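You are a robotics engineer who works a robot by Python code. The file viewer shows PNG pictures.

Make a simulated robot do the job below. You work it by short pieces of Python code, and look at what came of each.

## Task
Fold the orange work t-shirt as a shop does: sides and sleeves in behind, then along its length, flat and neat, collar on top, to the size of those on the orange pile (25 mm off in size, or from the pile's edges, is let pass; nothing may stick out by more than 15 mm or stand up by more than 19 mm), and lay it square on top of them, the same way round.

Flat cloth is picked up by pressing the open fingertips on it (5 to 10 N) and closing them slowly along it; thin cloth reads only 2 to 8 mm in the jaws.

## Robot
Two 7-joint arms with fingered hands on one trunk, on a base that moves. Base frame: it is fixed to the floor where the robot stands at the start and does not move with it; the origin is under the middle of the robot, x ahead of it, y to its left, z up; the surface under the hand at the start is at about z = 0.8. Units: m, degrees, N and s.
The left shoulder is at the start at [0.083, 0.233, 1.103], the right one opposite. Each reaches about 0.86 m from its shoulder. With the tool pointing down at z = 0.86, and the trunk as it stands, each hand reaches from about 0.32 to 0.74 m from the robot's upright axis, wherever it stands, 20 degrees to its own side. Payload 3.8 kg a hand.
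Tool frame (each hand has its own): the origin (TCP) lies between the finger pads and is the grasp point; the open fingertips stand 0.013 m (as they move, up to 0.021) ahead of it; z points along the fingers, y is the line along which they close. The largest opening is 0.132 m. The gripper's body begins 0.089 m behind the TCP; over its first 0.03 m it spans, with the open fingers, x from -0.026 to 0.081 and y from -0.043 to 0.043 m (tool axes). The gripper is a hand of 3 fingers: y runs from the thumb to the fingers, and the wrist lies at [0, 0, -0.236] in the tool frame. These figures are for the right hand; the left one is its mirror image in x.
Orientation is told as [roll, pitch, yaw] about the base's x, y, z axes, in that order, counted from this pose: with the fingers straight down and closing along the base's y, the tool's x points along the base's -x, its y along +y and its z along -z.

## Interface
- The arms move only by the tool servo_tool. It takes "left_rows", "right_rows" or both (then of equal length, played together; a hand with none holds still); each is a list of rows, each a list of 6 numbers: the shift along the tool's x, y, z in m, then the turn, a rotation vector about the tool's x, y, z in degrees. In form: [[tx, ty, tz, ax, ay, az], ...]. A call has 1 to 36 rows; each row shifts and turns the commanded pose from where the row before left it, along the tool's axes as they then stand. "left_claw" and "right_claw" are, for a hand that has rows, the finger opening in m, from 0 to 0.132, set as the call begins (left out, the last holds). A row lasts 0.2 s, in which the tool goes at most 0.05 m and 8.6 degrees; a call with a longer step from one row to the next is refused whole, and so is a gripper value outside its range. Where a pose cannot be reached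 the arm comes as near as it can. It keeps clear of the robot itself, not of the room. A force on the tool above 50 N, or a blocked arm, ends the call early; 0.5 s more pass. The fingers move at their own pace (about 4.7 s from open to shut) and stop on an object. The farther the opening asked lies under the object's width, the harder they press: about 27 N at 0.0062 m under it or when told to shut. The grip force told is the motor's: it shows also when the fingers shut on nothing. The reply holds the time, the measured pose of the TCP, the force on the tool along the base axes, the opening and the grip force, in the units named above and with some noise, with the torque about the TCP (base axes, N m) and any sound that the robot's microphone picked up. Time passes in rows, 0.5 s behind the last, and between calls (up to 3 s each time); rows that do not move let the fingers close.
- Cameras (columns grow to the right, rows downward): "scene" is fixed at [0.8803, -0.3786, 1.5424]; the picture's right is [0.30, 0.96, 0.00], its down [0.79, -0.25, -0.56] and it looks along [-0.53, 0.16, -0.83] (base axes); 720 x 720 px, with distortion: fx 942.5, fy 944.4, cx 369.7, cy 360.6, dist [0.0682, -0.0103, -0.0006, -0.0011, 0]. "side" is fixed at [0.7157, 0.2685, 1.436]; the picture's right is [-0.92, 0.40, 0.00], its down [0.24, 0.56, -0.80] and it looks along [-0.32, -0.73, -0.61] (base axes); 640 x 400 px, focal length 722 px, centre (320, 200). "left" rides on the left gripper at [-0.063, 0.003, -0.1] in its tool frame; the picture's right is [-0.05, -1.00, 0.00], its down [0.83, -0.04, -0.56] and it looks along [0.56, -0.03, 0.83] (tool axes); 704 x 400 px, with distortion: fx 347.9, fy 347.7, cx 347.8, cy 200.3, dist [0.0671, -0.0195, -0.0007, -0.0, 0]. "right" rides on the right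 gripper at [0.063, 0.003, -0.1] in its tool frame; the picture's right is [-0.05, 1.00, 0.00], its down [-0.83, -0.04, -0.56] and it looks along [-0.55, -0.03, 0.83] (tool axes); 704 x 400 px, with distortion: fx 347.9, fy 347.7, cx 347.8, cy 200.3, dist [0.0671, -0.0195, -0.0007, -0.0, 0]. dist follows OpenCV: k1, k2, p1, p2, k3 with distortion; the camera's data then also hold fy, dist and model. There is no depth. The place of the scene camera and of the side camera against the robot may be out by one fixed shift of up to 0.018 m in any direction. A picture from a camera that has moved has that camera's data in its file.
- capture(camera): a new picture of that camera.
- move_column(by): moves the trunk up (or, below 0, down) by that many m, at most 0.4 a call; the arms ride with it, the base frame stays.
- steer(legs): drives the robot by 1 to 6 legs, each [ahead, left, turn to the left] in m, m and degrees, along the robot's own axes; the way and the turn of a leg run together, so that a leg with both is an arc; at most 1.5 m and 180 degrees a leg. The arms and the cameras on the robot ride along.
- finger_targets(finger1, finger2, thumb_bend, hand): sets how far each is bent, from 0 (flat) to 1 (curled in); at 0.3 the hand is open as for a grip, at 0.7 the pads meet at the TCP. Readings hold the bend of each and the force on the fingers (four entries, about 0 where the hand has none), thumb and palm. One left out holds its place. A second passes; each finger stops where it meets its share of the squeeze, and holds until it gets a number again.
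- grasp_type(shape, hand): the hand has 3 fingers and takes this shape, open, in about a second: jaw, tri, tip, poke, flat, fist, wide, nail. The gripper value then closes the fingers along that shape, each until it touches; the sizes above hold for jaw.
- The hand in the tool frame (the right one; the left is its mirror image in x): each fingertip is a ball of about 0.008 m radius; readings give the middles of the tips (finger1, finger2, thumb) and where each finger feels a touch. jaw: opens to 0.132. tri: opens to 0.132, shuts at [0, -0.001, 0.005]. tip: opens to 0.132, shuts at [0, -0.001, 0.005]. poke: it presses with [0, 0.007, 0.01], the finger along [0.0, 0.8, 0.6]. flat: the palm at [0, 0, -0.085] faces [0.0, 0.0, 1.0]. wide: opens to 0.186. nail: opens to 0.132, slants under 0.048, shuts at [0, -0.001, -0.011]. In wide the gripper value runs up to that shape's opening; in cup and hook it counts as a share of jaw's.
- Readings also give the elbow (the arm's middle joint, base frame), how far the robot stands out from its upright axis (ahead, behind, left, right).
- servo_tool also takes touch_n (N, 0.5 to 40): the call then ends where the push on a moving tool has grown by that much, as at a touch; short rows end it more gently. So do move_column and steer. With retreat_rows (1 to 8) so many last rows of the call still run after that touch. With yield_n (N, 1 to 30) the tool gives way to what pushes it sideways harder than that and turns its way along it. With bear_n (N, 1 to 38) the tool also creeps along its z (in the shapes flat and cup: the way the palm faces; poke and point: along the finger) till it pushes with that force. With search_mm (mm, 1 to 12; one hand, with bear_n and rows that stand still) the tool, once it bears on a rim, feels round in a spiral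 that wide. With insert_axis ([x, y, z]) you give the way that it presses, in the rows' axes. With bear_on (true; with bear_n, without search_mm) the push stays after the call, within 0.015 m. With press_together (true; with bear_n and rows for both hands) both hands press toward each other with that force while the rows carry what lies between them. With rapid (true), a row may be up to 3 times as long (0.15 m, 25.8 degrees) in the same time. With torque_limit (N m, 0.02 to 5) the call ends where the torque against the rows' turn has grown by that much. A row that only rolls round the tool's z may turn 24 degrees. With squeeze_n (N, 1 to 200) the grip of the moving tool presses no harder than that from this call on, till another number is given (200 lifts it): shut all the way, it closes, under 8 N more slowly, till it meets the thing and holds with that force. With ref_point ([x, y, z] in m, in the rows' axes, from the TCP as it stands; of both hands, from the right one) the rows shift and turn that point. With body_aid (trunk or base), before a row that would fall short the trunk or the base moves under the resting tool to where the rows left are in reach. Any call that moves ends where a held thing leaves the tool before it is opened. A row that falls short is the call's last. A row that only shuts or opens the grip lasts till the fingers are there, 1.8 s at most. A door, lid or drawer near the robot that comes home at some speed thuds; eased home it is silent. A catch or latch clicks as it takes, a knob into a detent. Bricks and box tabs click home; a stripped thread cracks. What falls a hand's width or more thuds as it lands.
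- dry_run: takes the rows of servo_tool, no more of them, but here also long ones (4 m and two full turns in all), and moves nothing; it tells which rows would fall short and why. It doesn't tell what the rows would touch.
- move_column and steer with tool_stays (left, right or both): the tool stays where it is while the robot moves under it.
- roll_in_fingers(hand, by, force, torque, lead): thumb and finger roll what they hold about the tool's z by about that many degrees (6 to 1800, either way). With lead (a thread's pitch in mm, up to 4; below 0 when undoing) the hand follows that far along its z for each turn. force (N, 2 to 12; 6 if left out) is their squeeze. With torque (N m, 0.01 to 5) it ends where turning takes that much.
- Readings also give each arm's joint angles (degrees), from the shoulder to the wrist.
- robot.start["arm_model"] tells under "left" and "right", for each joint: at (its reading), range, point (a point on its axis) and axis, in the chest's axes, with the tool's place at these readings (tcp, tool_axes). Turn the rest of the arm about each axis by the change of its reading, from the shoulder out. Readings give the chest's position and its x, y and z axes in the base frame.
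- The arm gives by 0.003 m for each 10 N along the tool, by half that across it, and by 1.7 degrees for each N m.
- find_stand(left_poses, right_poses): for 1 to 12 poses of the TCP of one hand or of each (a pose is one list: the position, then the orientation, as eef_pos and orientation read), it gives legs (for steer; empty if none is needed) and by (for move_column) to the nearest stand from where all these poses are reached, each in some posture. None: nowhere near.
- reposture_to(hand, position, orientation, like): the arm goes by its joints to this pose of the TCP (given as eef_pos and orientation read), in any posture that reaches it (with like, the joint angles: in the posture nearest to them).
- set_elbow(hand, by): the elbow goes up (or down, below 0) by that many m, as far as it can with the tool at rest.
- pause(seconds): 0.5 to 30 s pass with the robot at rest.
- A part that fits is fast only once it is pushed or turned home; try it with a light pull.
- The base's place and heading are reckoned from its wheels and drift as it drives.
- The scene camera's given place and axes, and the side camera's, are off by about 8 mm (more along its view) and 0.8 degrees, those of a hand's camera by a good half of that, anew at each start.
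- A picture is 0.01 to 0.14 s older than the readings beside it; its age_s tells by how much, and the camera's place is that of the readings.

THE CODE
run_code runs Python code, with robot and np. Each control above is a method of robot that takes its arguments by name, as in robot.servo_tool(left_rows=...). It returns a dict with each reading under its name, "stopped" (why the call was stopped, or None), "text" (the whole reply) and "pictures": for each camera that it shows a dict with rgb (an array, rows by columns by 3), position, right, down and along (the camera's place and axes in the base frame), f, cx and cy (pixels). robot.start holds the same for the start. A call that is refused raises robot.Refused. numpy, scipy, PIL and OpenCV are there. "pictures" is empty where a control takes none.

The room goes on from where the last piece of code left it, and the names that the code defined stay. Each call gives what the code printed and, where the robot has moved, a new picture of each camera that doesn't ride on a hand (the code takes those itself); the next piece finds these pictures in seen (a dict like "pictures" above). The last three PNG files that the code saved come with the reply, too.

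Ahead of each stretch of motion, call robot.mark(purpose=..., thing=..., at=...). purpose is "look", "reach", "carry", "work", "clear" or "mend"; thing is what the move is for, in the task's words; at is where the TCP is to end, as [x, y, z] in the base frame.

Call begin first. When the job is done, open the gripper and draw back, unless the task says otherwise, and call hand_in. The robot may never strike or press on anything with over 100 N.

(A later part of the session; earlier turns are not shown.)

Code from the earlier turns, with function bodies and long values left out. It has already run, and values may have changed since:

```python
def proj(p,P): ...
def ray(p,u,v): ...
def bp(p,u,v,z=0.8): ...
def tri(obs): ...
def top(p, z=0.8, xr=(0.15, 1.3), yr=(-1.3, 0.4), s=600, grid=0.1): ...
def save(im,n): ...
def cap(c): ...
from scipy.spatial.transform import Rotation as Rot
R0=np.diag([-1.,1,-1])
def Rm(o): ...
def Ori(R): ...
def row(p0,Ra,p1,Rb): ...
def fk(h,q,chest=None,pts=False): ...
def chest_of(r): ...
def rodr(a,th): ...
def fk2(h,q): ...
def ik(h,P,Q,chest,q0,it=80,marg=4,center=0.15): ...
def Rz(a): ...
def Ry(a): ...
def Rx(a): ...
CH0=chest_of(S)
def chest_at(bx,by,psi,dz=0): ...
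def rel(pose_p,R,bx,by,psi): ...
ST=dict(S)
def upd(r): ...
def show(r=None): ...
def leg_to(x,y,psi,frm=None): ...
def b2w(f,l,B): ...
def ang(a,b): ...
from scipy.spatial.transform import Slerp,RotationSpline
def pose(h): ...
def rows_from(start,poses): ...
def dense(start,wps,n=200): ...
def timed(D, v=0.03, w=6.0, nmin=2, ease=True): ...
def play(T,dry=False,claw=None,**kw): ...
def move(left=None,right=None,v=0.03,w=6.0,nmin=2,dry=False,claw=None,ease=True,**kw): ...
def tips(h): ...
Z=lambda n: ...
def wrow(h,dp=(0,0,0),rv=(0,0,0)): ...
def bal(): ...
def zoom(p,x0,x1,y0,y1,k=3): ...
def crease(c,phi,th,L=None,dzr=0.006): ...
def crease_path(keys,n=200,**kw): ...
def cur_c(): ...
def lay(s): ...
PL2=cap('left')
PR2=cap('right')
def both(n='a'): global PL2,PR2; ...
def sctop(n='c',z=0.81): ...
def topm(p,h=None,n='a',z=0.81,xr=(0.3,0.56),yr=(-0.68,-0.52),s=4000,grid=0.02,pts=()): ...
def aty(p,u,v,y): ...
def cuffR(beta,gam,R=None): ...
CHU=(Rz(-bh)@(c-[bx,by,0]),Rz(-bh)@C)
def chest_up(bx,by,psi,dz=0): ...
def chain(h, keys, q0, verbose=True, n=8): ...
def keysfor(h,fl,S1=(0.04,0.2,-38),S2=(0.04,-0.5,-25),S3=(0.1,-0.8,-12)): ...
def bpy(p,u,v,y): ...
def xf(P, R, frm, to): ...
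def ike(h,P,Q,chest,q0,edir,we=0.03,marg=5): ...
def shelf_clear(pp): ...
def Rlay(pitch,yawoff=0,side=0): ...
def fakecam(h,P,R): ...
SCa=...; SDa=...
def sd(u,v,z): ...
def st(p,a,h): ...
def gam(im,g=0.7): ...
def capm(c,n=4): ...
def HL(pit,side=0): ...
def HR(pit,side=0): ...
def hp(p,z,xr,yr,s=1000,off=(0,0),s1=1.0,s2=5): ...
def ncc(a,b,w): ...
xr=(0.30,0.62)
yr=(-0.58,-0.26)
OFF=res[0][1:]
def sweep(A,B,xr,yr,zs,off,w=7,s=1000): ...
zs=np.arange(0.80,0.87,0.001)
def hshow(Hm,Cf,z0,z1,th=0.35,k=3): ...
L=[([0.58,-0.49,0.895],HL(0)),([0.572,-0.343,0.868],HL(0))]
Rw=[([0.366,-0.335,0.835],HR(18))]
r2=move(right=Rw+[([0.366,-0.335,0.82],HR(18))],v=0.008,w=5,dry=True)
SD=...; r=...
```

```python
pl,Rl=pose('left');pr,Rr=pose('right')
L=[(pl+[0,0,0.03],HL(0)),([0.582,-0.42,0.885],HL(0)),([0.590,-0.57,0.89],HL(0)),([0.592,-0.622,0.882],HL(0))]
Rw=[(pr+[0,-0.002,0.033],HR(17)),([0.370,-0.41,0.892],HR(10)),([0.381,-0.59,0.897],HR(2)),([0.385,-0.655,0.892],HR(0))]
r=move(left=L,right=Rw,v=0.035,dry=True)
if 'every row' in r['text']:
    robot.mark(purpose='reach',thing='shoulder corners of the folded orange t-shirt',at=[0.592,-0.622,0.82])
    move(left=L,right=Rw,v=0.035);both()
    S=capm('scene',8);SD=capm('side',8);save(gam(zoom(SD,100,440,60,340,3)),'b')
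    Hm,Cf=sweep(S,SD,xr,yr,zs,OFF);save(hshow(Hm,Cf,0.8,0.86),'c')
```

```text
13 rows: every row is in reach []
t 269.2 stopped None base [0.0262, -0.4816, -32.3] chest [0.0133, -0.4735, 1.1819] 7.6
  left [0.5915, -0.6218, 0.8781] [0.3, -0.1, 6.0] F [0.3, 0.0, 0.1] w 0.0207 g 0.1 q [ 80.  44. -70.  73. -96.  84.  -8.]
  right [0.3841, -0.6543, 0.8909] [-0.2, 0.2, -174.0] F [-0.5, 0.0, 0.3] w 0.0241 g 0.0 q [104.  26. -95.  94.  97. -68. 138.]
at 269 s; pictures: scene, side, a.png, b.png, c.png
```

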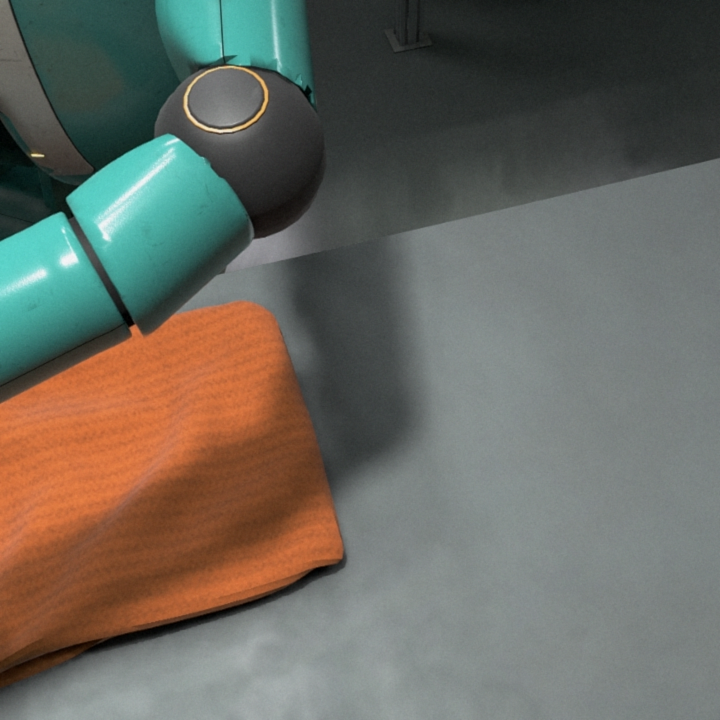

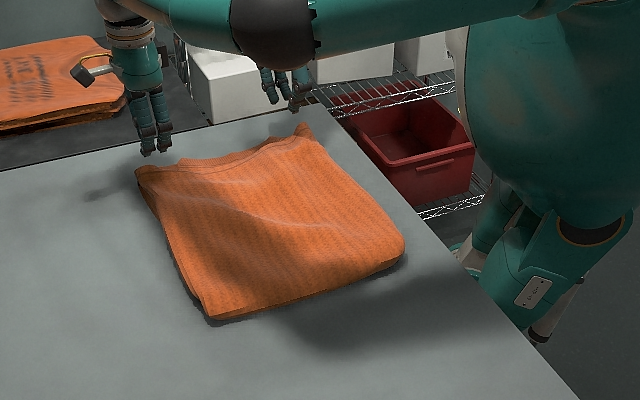

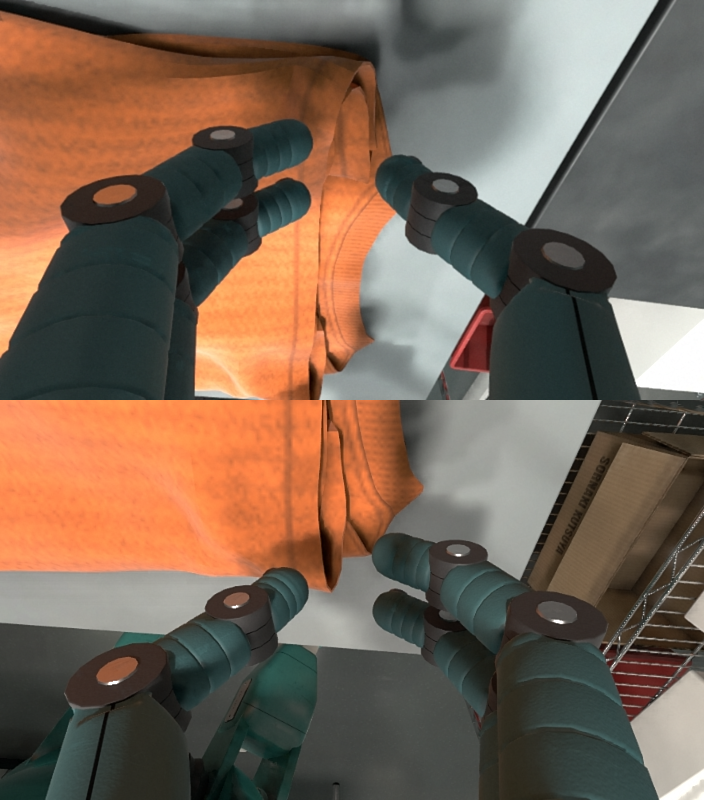

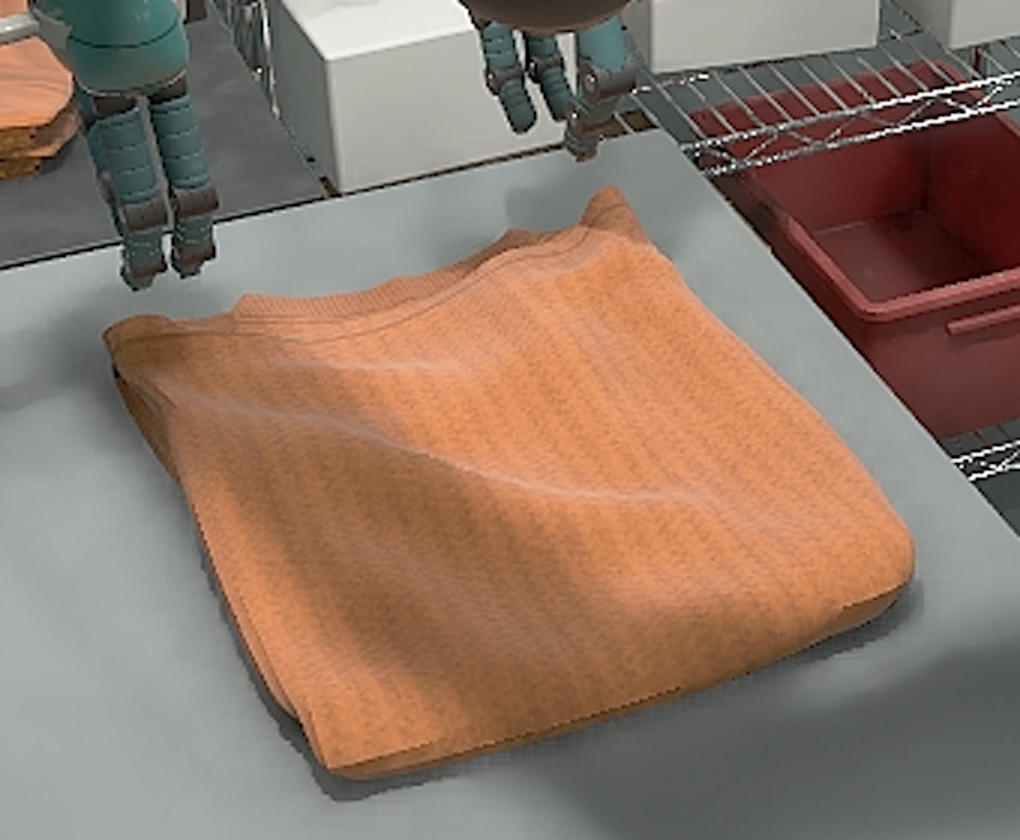

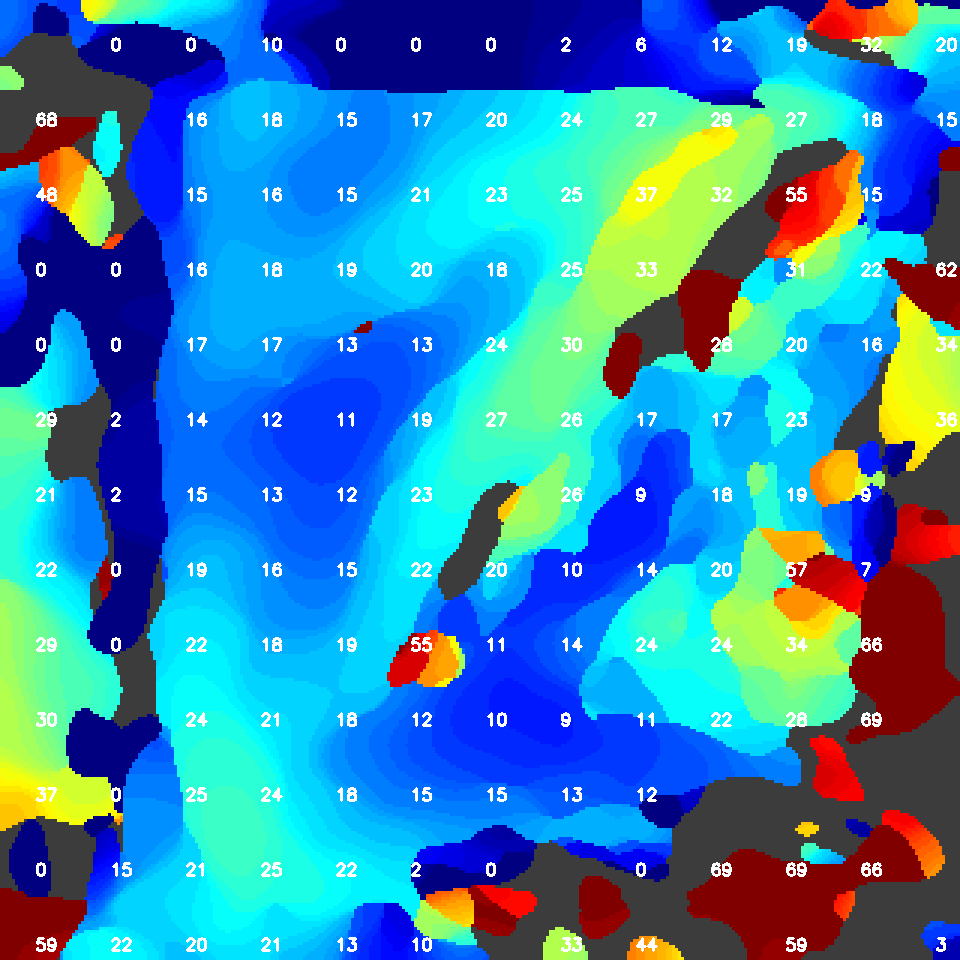

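```python
PL2=capm('left');PR2=capm('right')
topm(PL2,'left','a',z=0.806,xr=(0.50,0.65),yr=(-0.70,-0.52),s=5000,grid=0.01)
topm(PR2,'right','b',z=0.81,xr=(0.32,0.44),yr=(-0.73,-0.55),s=5000,grid=0.01)
save(np.hstack([gam(zoom(PL2,260,440,30,260,4),1.1),gam(zoom(PR2,260,440,0,230,4),1.1)]),'c')
```

```text
at 269 s; pictures: a.png, b.png, c.png
```

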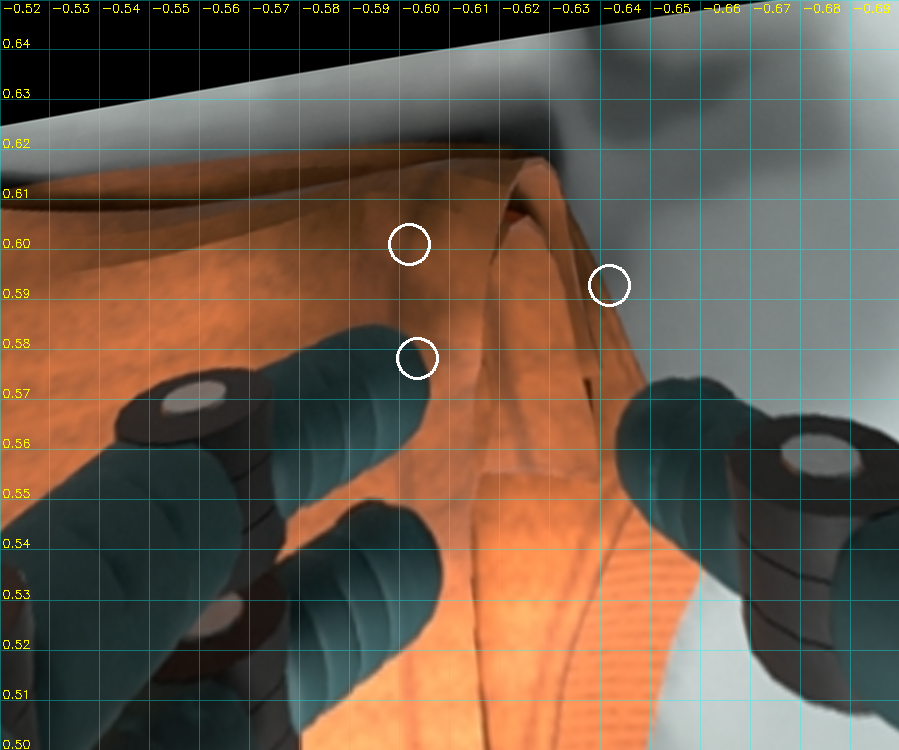

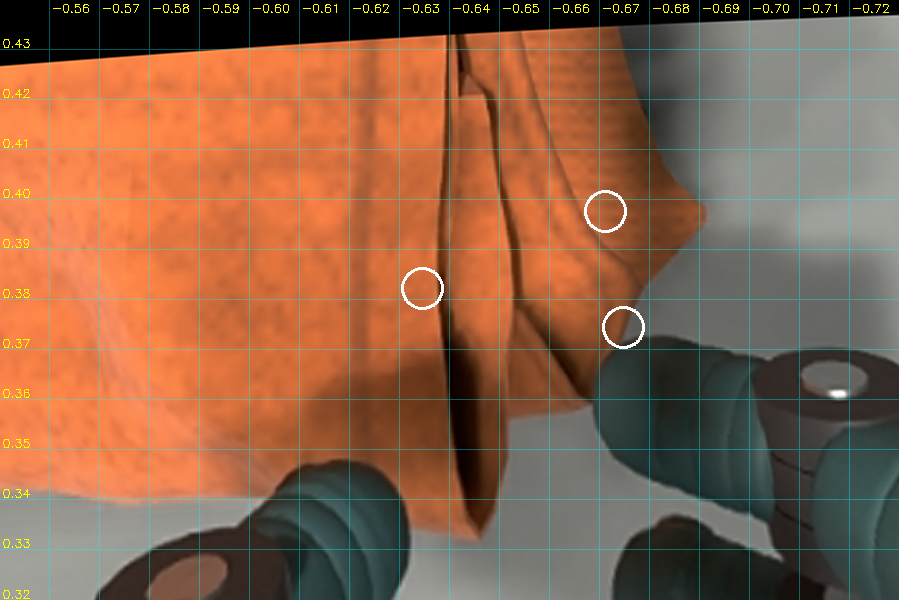

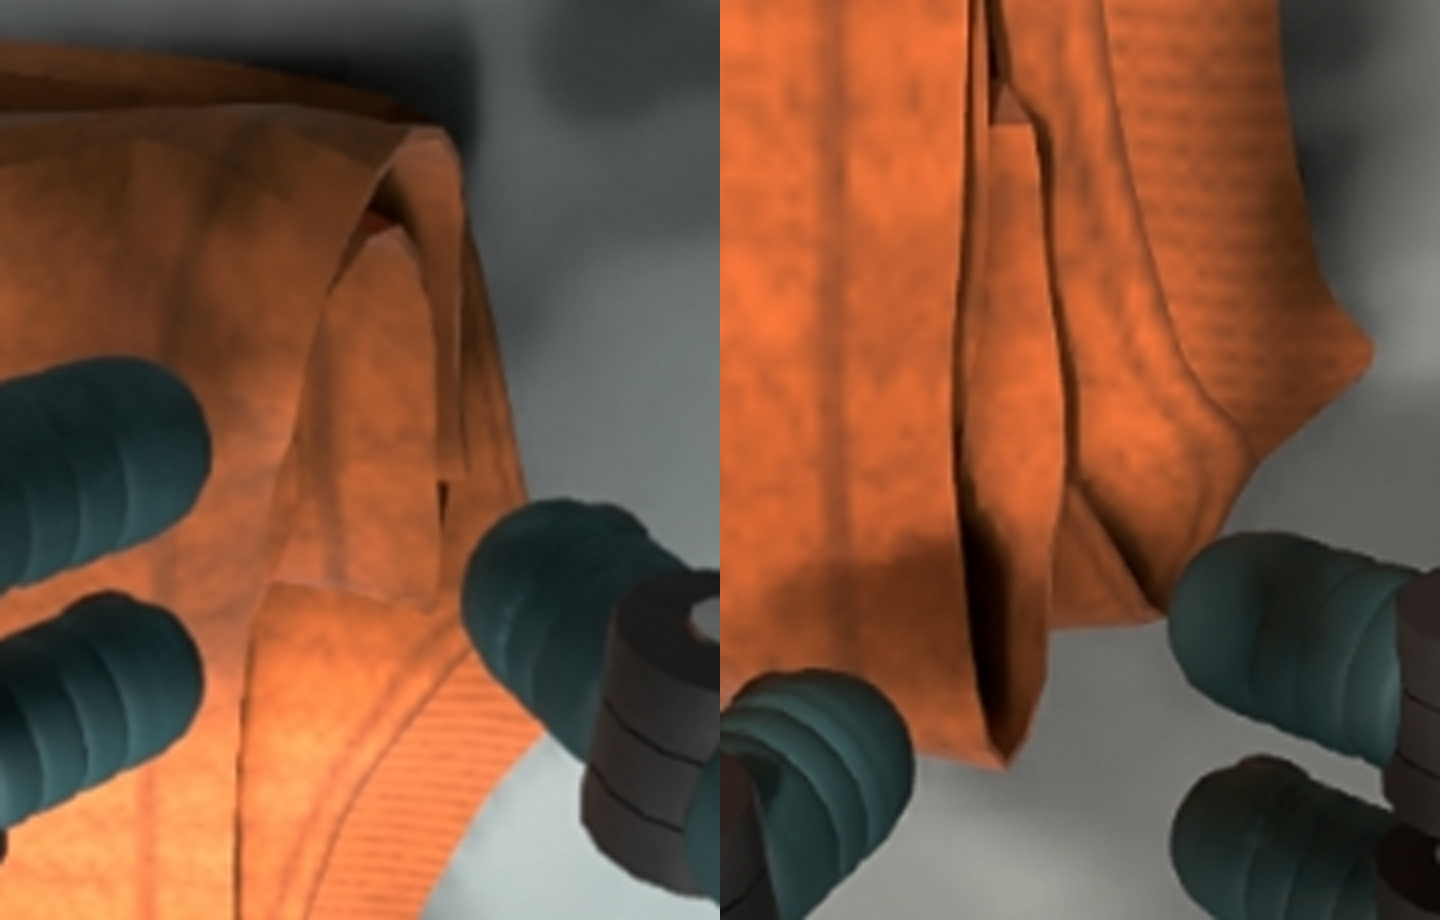

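```python
save(gam(zoom(SCa,60,420,0,300,3),0.6),'a');save(gam(zoom(SDa,470,640,0,400,3),0.6),'b')
```

```text
at 269 s; pictures: a.png, b.png
```

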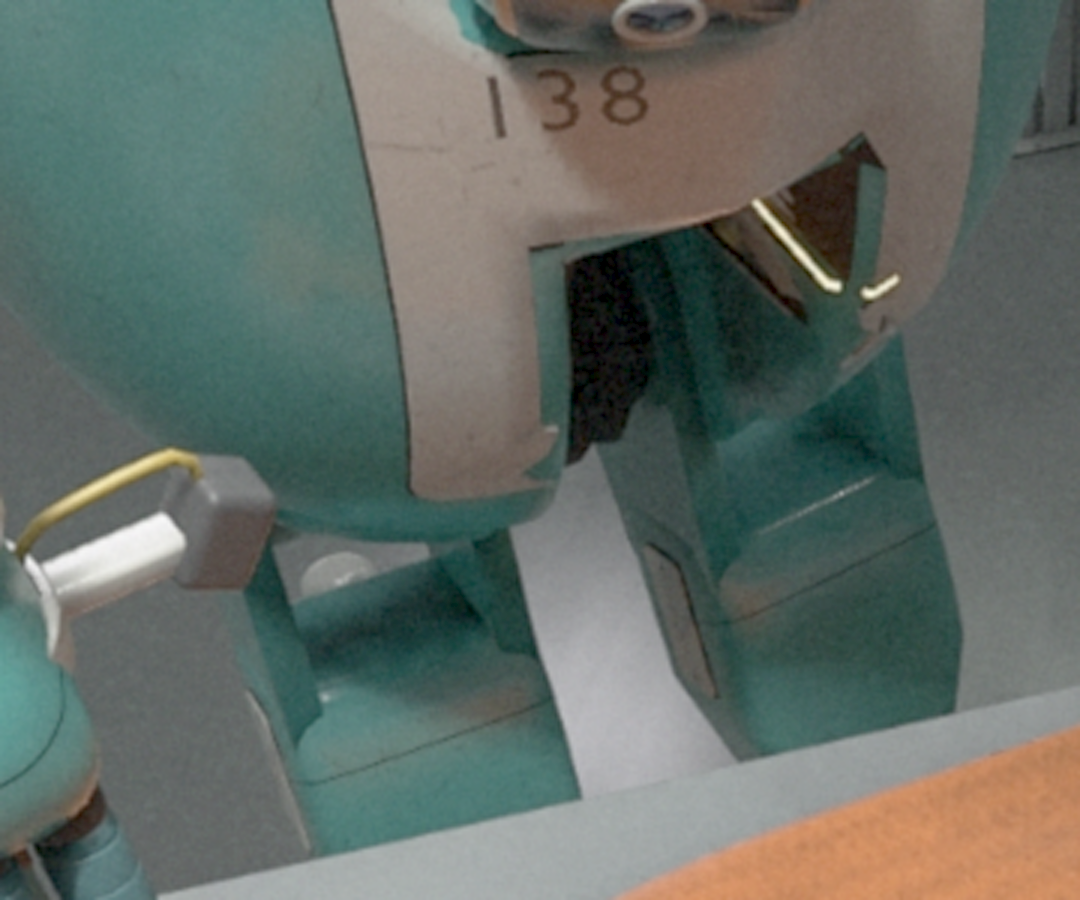

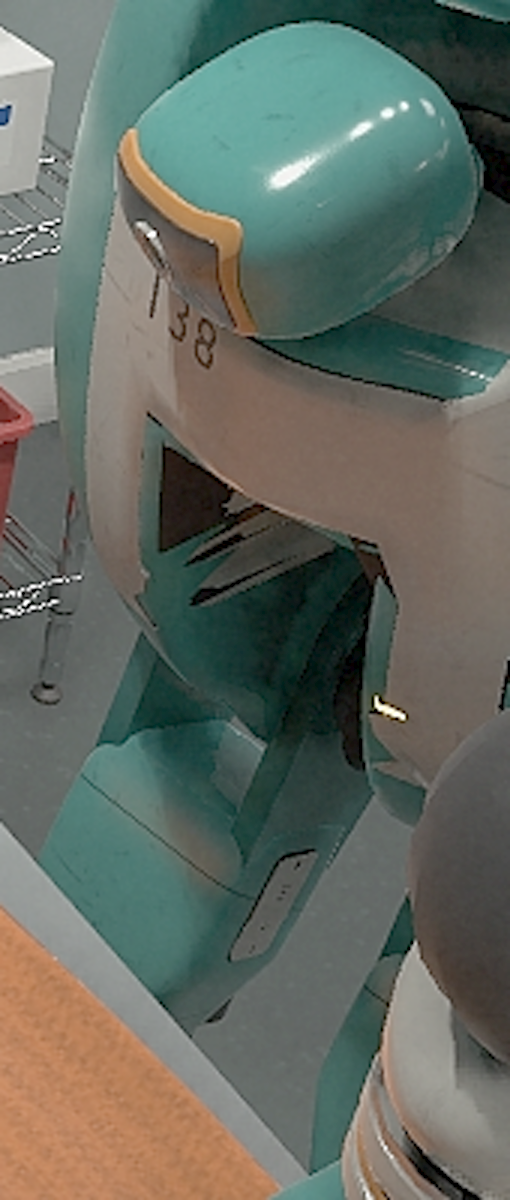

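```python
Ba=(0.0609,-0.2781,12.8)
pts={'cut corner R':((530,248),(147,413)),'cut corner L':((862,135),(378,543)),'notch R':((555,428),(147,573)),'8':((625,95),(205,350)),'lens':((660,17),(152,248)),'thigh line R':((300,783),(82,775)),'thigh line in':((553,700),(250,897))}
for k,(a,b) in pts.items():
    X,e=tri([(SCa,60+a[0]/3,a[1]/3),(SDa,470+b[0]/3,b[1]/3)])
    loc=Rz(-Ba[2])@(X-[Ba[0],Ba[1],0]);inch=CHU[1].T@(loc-CHU[0]);low=CH0[0]+CH0[1]@inch
    print(k,'up',np.round(loc,3),'low',np.round(low,3),np.round(e[0],3))
```

```text
cut corner R up [ 0.146 -0.049  0.984] low [ 0.132 -0.049  0.852] 0.003
cut corner L up [0.15  0.06  0.985] low [0.136 0.059 0.852] 0.001
notch R up [ 0.132 -0.045  0.902] low [ 0.094 -0.045  0.778] 0.002
8 up [ 0.16  -0.02   1.033] low [ 0.16  -0.02   0.894] 0.004
lens up [ 0.197 -0.024  1.084] low [ 0.211 -0.024  0.931] 0.003
thigh line R up [ 0.024 -0.133  0.668] low [-0.08  -0.133  0.587] 0.001
thigh line in up [ 0.024 -0.024  0.661] low [-0.083 -0.024  0.581] 0.003
at 269 s; pictures: none, as the robot has not moved
```

```python
def pair(C,th,pit,d=0.208,yl=0,yr_=0,sl=0,sr=0,th0=3.7):
    C=np.array(C,float);e=Rz(th)@np.array([d/2,0,0])
    RL=Rx(sl)@Rz(th-th0+yl)@Rx(-pit)@R0;RR=Rx(sr)@Rz(th-th0+yr_)@Rx(-pit)@Rz(180)@R0
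    return (C+e,RL),(C-e,RR)
S2=tuple(ST['robot x, y, heading']);S3=(0.125,-0.70,-8)
WA=[((0.487,-0.628,0.82),9.7,0),((0.487,-0.60,0.92),9.7,0),((0.487,-0.56,1.06),12,10),((0.50,-0.58,1.20),25,30),((0.53,-0.68,1.27),50,60),((0.56,-0.75,1.29),68,78)]
def simpath(h,poses,chest,q,n=6,tag=''):
    prev=None
    for i,(P,R) in enumerate(poses):
        worst=0;cl=9;zmin=9
        for s in (np.linspace(0,1,n+1)[1:] if prev else [1]):
            Pi,Ri=(P,R) if not prev else (prev[0]*(1-s)+P*s,Slerp([0,1],Rot.from_matrix([prev[1],R]))(s).as_matrix())
            q,e,a,pp=ik(h,Pi,Ri,chest,q,it=25,center=0.03);worst=max(worst,e)
            pp=np.vstack([pp,Pi]);cl=min(cl,shelf_clear(pp));zmin=min(zmin,pp[3][2])
        print(f' {tag}{h[0]}{i}',np.round(q).astype(int),'err %.3f'%worst,'sw %.2f'%np.linalg.norm(pp[5]-pp[1]),'elb',np.round(pp[3],2),'wr',np.round(pp[5],2),'clear %.3f'%cl)
        prev=(P,R)
    return q
PA=[pair(*w) for w in WA]
ql=simpath('left',[p[0] for p in PA],chest_up(*S2),ST['left_joint angles'])
qr=simpath('right',[p[1] for p in PA],chest_up(*S2),ST['right_joint angles'])
# after bow, elbow down, at S3
Pl,Rl=xf(PA[-1][0][0]-[0,0,0.09],PA[-1][0][1],S2,S3);Pr,Rr=xf(PA[-1][1][0]-[0,0,0.09],PA[-1][1][1],S2,S3)
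qr2,e,a,pp=ike('right',Pr,Rr,chest_at(*S3),qr,[0,-0.1,-1]);print('elbow down',np.round(qr2),e,np.round(pp[3],2),shelf_clear(pp),Pr)
WB=[((0.85,-0.90,1.19),93,78,0.208,-12,-12),((0.925,-0.995,1.14),93,78,0.208,-22,-22),((0.83,-0.995,1.06),93,66,0.208,-18,-20,-3,-6),((0.73,-0.995,0.97),93,52,0.208,-10,-14,-5,-12),((0.635,-0.995,0.875),93,38,0.208,-3,-6,-5,-16)]
PB=[pair(*w) for w in WB]
simpath('left',[(Pl,Rl)]+[p[0] for p in PB],chest_at(*S3),ql)
simpath('right',[(Pr,Rr)]+[p[1] for p in PB],chest_at(*S3),qr2);
```

```text
l0 [ 75  43 -73  71 -98  78  -9] err 0.000 sw 0.54 elb [ 0.49 -0.34  1.12] wr [ 0.59 -0.61  1.06] clear 0.448
 l1 [ 85  54 -76  82 -89  83  -6] err 0.000 sw 0.51 elb [ 0.5  -0.3   1.19] wr [ 0.59 -0.58  1.16] clear 0.452
 l2 [ 94  72 -72  94 -77  84  -6] err 0.000 sw 0.47 elb [ 0.48 -0.22  1.27] wr [ 0.58 -0.5   1.29] clear 0.484
 l3 [103  84 -67  99 -71  77   5] err 0.000 sw 0.45 elb [ 0.45 -0.16  1.31] wr [ 0.55 -0.43  1.4 ] clear 0.537
 l4 [ 107   83  -67  118 -110   64   58] err 0.000 sw 0.37 elb [ 0.45 -0.17  1.32] wr [ 0.45 -0.46  1.39] clear 0.501
 l5 [ 111   66  -75  120 -143   85   89] err 0.000 sw 0.36 elb [ 0.47 -0.27  1.33] wr [ 0.39 -0.55  1.34] clear 0.429
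 r0 [ 97  20 -99  88  91 -64 139] err 0.000 sw 0.49 elb [ 0.21 -0.85  1.19] wr [ 0.38 -0.65  1.06] clear 0.171
 r1 [105  22 -90  93  97 -73 142] err 0.000 sw 0.47 elb [ 0.21 -0.84  1.24] wr [ 0.38 -0.62  1.16] clear 0.170
 r2 [123  18 -85  87 109 -87 142] err 0.000 sw 0.49 elb [ 0.21 -0.78  1.34] wr [ 0.38 -0.54  1.29] clear 0.183
 r3 [141  20 -87  80 108 -99 121] err 0.000 sw 0.51 elb [ 0.16 -0.74  1.42] wr [ 0.36 -0.51  1.4 ] clear 0.246
 r4 [140  39 -95 101  74 -86 103] err 0.000 sw 0.44 elb [ 0.11 -0.83  1.44] wr [ 0.32 -0.62  1.39] clear 0.192
 r5 [124  54 -92 107  39 -66  95] err 0.000 sw 0.42 elb [ 0.07 -0.92  1.37] wr [ 0.31 -0.75  1.34] clear 0.095
elbow down [  90.   -0.   -2.  116.  -16. -101.   10.] 9.239821693728868e-05 [ 0.46 -0.88  0.96] 0.0509507412808817 [ 0.726 -0.829  1.2  ]
 l0 [ 127   72  -68  130 -140   96   88] err 0.000 sw 0.32 elb [ 0.5  -0.32  1.22] wr [ 0.49 -0.62  1.25] clear 0.423
 l1 [ 130   46  -79   90 -146   69   82] err 0.000 sw 0.48 elb [ 0.54 -0.46  1.21] wr [ 0.62 -0.75  1.24] clear 0.333
 l2 [ 128   29  -86   57 -144   42   76] err 0.000 sw 0.57 elb [ 0.55 -0.55  1.18] wr [ 0.71 -0.8   1.19] clear 0.331
 l3 [ 129   33  -89   81 -141   61   89] err 0.000 sw 0.51 elb [ 0.55 -0.53  1.18] wr [ 0.62 -0.82  1.15] clear 0.272
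 l4 [ 128   28  -90   92 -131   76  103] err 0.000 sw 0.47 elb [ 0.55 -0.55  1.17] wr [ 0.54 -0.84  1.11] clear 0.212
 l5 [ 125   21  -91   96 -121   81  115] err 0.000 sw 0.46 elb [ 0.54 -0.58  1.14] wr [ 0.48 -0.87  1.06] clear 0.175
 r0 [  90    0   -3  116  -15 -101   11] err 0.000 sw 0.38 elb [ 0.46 -0.89  0.96] wr [ 0.5  -0.82  1.25] clear 0.051
 r1 [ 91  16   9  90  -8 -79  10] err 0.000 sw 0.48 elb [ 0.48 -0.97  0.98] wr [ 0.63 -0.95  1.24] clear 0.046
 r2 [ 94  21  11  65 -15 -59  18] err 0.000 sw 0.56 elb [ 0.48 -1.    1.01] wr [ 0.72 -1.01  1.19] clear 0.024
 r3 [ 77  20  10  93  -9 -80   9] err 0.000 sw 0.47 elb [ 0.44 -1.02  0.92] wr [ 0.63 -1.01  1.15] clear 0.002
 r4 [ 63  20  11 112  -3 -98   1] err 0.000 sw 0.40 elb [ 0.38 -1.04  0.86] wr [ 0.56 -1.02  1.1 ] clear -0.016
 r5 [  49   21   11  124    3 -109   -4] err 0.000 sw 0.34 elb [ 0.31 -1.05  0.81] wr [ 0.5  -1.03  1.05] clear -0.036
at 269 s; pictures: none, as the robot has not moved
```

```python
RL2=Rz(6)@Rx(8.5)@R0;RR2=Rz(6)@Rx(6.5)@Rz(180)@R0
L=[([0.589,-0.625,0.86],RL2),([0.588,-0.626,0.826],RL2)];Rw=[([0.381,-0.660,0.875],RR2),([0.380,-0.661,0.832],RR2)]
r=move(left=L,right=Rw,v=0.009,dry=True)
if 'every row' in r['text']:
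    move(left=L,right=Rw,v=0.009,claw={'left':0.042,'right':0.063})
    for k in('left_touch','right_touch'): ST.pop(k,None)
    r=upd(robot.servo_tool(left_rows=Z(8),right_rows=Z(8),bear_n=5));show(r);bal();both()
    print(ST.get('left_touch'),ST.get('right_touch'),np.round(tips('left'),4),np.round(tips('right'),4))
    save(np.hstack([zoom(PL2,220,480,30,300,3),zoom(PR2,220,480,0,270,3)]),'b')
```

```text
9 rows: every row is in reach []
t 271.3 stopped None base [0.0262, -0.4816, -32.3] chest [0.0137, -0.4736, 1.1817] 7.7
  left [0.5879, -0.6257, 0.8266] [8.5, -0.1, 6.0] F [0.0, 0.1, -0.1] w 0.0398 g 0.0 q [ 80.  35. -75.  60. -98.  86. -11.]
  right [0.3807, -0.6608, 0.8324] [-6.0, -0.2, -173.9] F [-0.7, 0.0, 0.3] w 0.0622 g 0.0 q [ 96.  26. -97.  90.  96. -62. 133.]
t 273.4 stopped None base [0.0262, -0.4816, -32.3] chest [0.0132, -0.4736, 1.1818] 7.6
  left [0.5878, -0.6248, 0.8158] [8.6, -0.1, 6.0] F [0.0, -0.4, 3.5] w 0.0422 g 0.1 q [ 79.  34. -76.  58. -98.  85. -11.]
  right [0.3805, -0.66, 0.8217] [-6.4, -0.2, -173.9] F [0.3, -0.6, 5.7] w 0.0636 g 0.1 q [ 95.  25. -98.  89.  95. -61. 132.]
left F [ 0.  -0.4  3.5] T [ 0.05 -0.06 -0.01] cop [0.017 0.014] ff [0.1, 0.1, 0.0, 0.0, 0.0, 0.0]
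right F [ 0.3 -0.6  5.7] T [-0.14 -0.18  0.02] cop [ 0.032 -0.025] ff [0.1, 0.0, 0.0, 0.1, 0.1, 0.1]
None None [[ 0.596 -0.594  0.815]
 [ 0.572 -0.597  0.816]
 [ 0.59  -0.653  0.807]] [[ 0.396 -0.697  0.813]
 [ 0.372 -0.699  0.812]
 [ 0.376 -0.62   0.821]]
at 274 s; pictures: scene, side, a.png, b.png
```

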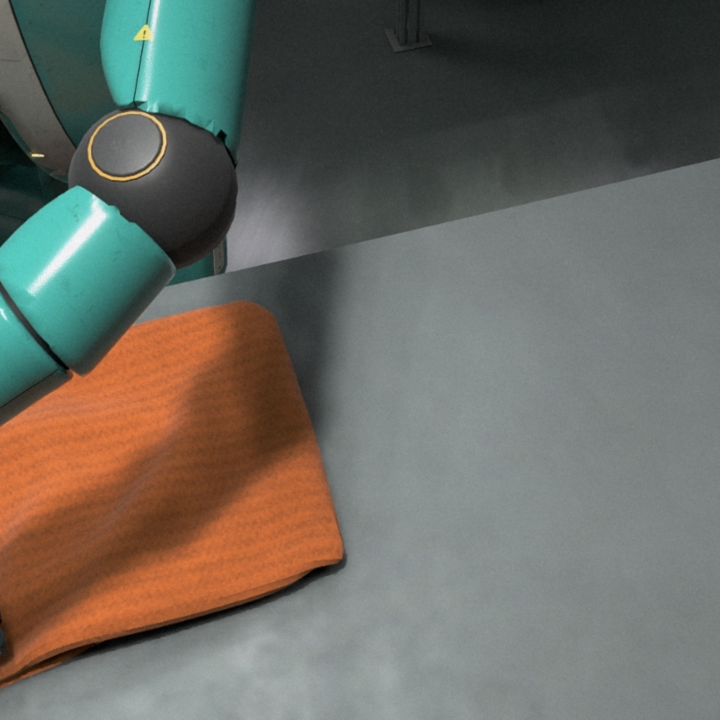

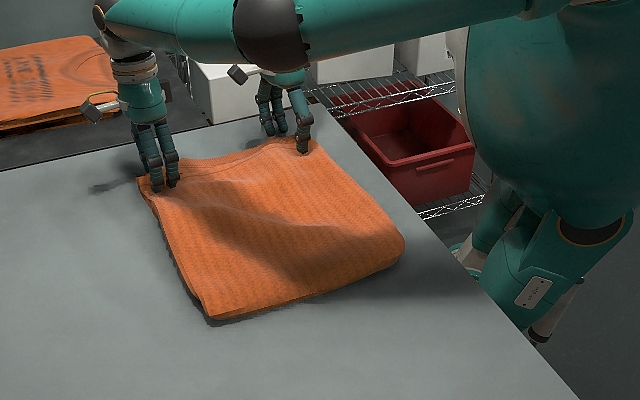

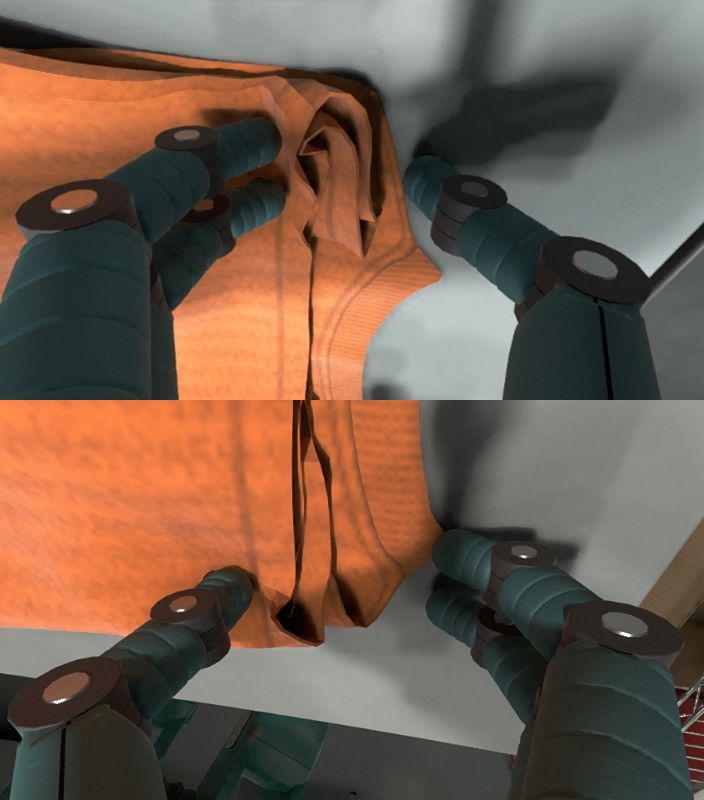

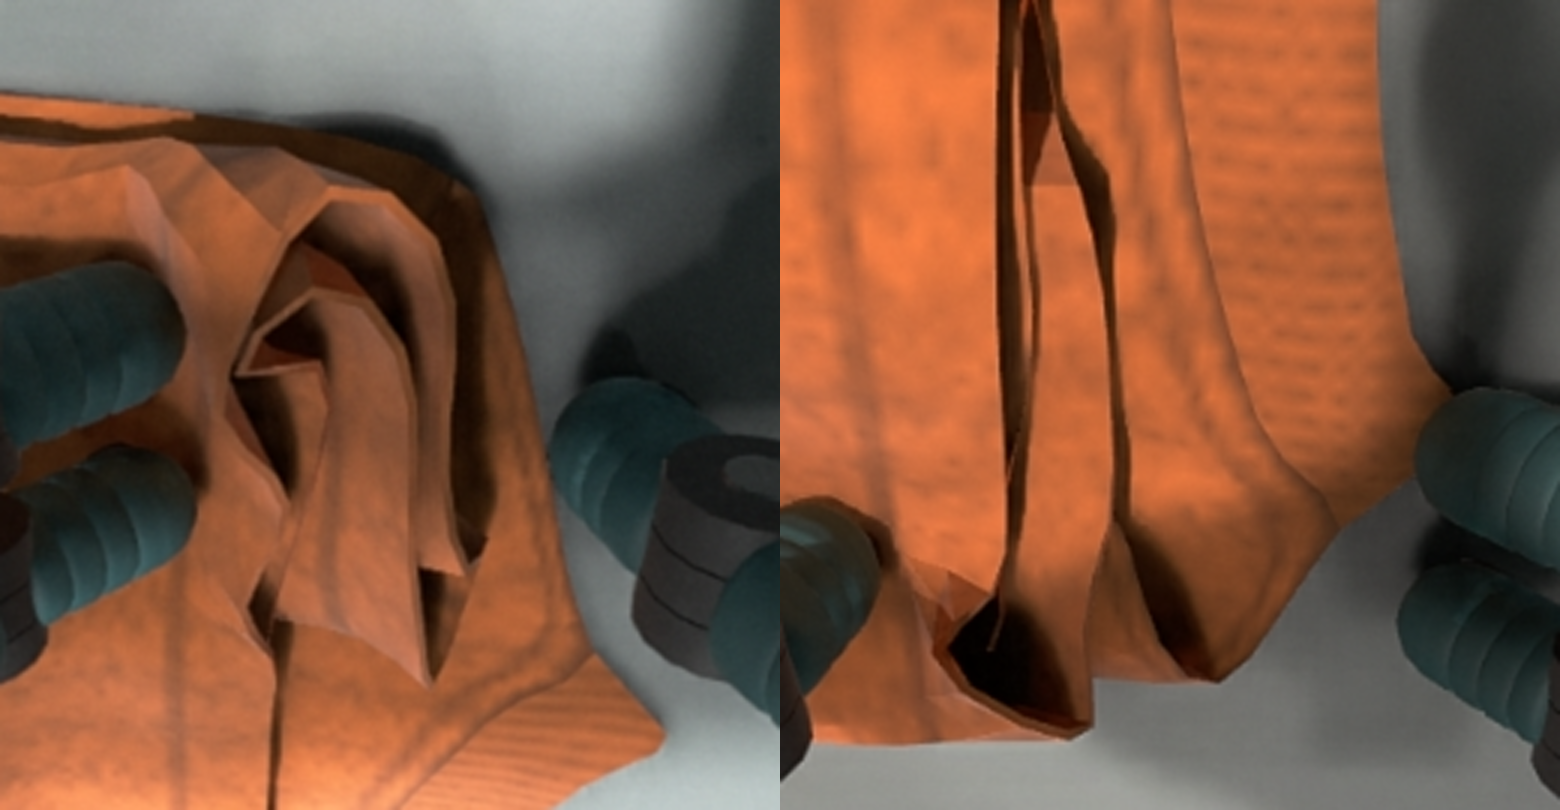

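```python
for k in('left_touch','right_touch'): ST.pop(k,None)
r=upd(robot.servo_tool(left_rows=[wrow('left',rv=(1.3,0,0))]+Z(4),right_rows=[wrow('right',rv=(-0.5,0,0))]+Z(4),bear_n=6));show(r);bal()
print(ST.get('left_touch'),ST.get('right_touch'))
```

```text
t 275.2 stopped None base [0.0262, -0.4816, -32.3] chest [0.013, -0.4735, 1.1818] 7.6
  left [0.5875, -0.6249, 0.8162] [9.6, -0.1, 5.9] F [0.7, -0.2, 6.0] w 0.0415 g 0.0 q [ 79.  33. -76.  57. -98.  86. -12.]
  right [0.3807, -0.6596, 0.8214] [-5.6, -0.1, -173.9] F [-1.2, -0.2, 6.2] w 0.0626 g 0.2 q [ 95.  25. -98.  89.  94. -61. 133.]
left F [ 0.7 -0.2  6. ] T [0.   0.02 0.01] cop [-0.003  0.   ] ff [0.0, 0.1, 0.0, 0.0, 3.6, 0.1]
right F [-1.2 -0.2  6.2] T [-0.14 -0.15 -0.02] cop [ 0.024 -0.023] ff [0.0, 0.1, 0.0, 0.0, 0.1, 0.0]
[None, None, [0.0, -0.0329, 0.0143]] None
at 275 s; pictures: scene, side
```

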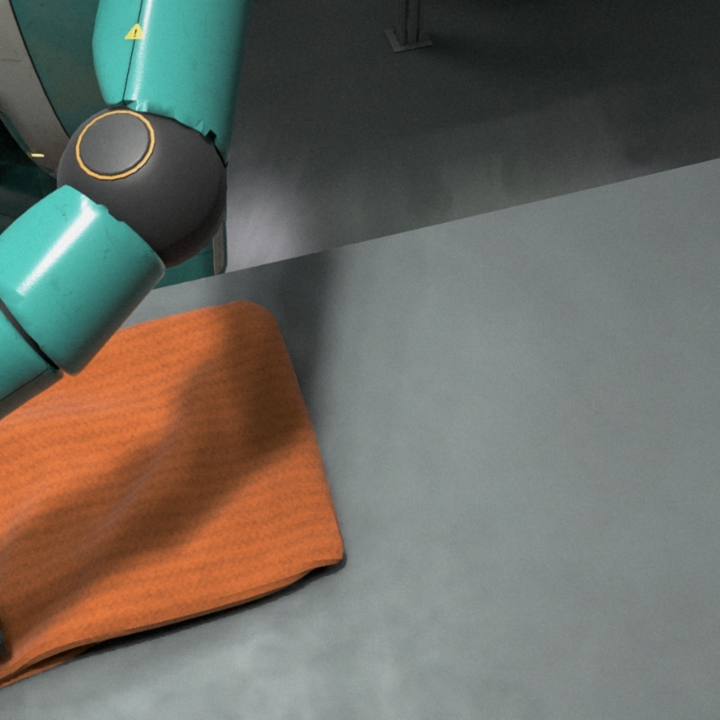

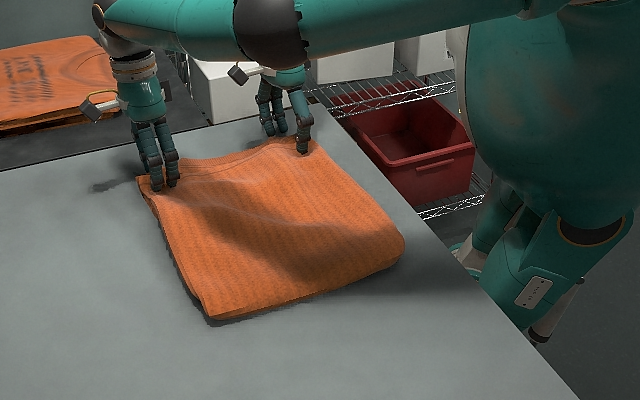

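```python
robot.mark(purpose='work',thing='pinch the shoulder corners of the folded orange t-shirt',at=[0.586,-0.607,0.817])
d=Rz(6)@np.array([0,0.0026,0])
lr=[wrow('left',d,(a,0,0)) for a in(0.6,0.8,1.0,1.2,1.2,1.0,0.5)]+Z(7)
rr=[wrow('right',d,(a,0,0)) for a in(0.3,0.5,0.6,0.7,0.9,1.0,1.1,1.1,0.9,0.5)]+Z(4)
r=upd(robot.servo_tool(left_rows=lr,right_rows=rr,left_claw=0,right_claw=0,bear_n=6,squeeze_n=18));show(r);bal();both()
save(np.hstack([gam(zoom(PL2,220,480,30,300,3),0.8),gam(zoom(PR2,220,480,0,270,3),0.8)]),'b')
SD=capm('side');save(gam(zoom(SD,100,440,60,340,3)),'c')
```

```text
t 278.5 stopped None base [0.0262, -0.4816, -32.3] chest [0.013, -0.4736, 1.1818] 7.6
  left [0.5851, -0.6061, 0.8168] [16.2, -1.0, 5.7] F [-0.1, 1.0, 6.7] w 0.0048 g 17.9 q [ 80.  32. -78.  55. -99.  91. -12.]
  right [0.3779, -0.6334, 0.8189] [-13.6, 0.6, -174.0] F [-0.6, 0.0, 4.2] w 0.0054 g 18.1 q [ 91.  26. -94.  89.  97. -58. 130.]
left F [-0.1  1.   6.7] T [ 0.02  0.03 -0.01] cop [-0.004  0.003] ff [0.0, 0.0, 0.0, 0.0, 0.0, 0.0]
right F [-0.6  0.   4.2] T [ 0.1  -0.03 -0.02] cop [0.007 0.024] ff [0.0, 0.0, 0.0, 0.0, 0.1, 0.1]
at 279 s; pictures: scene, side, a.png, b.png, c.png
```

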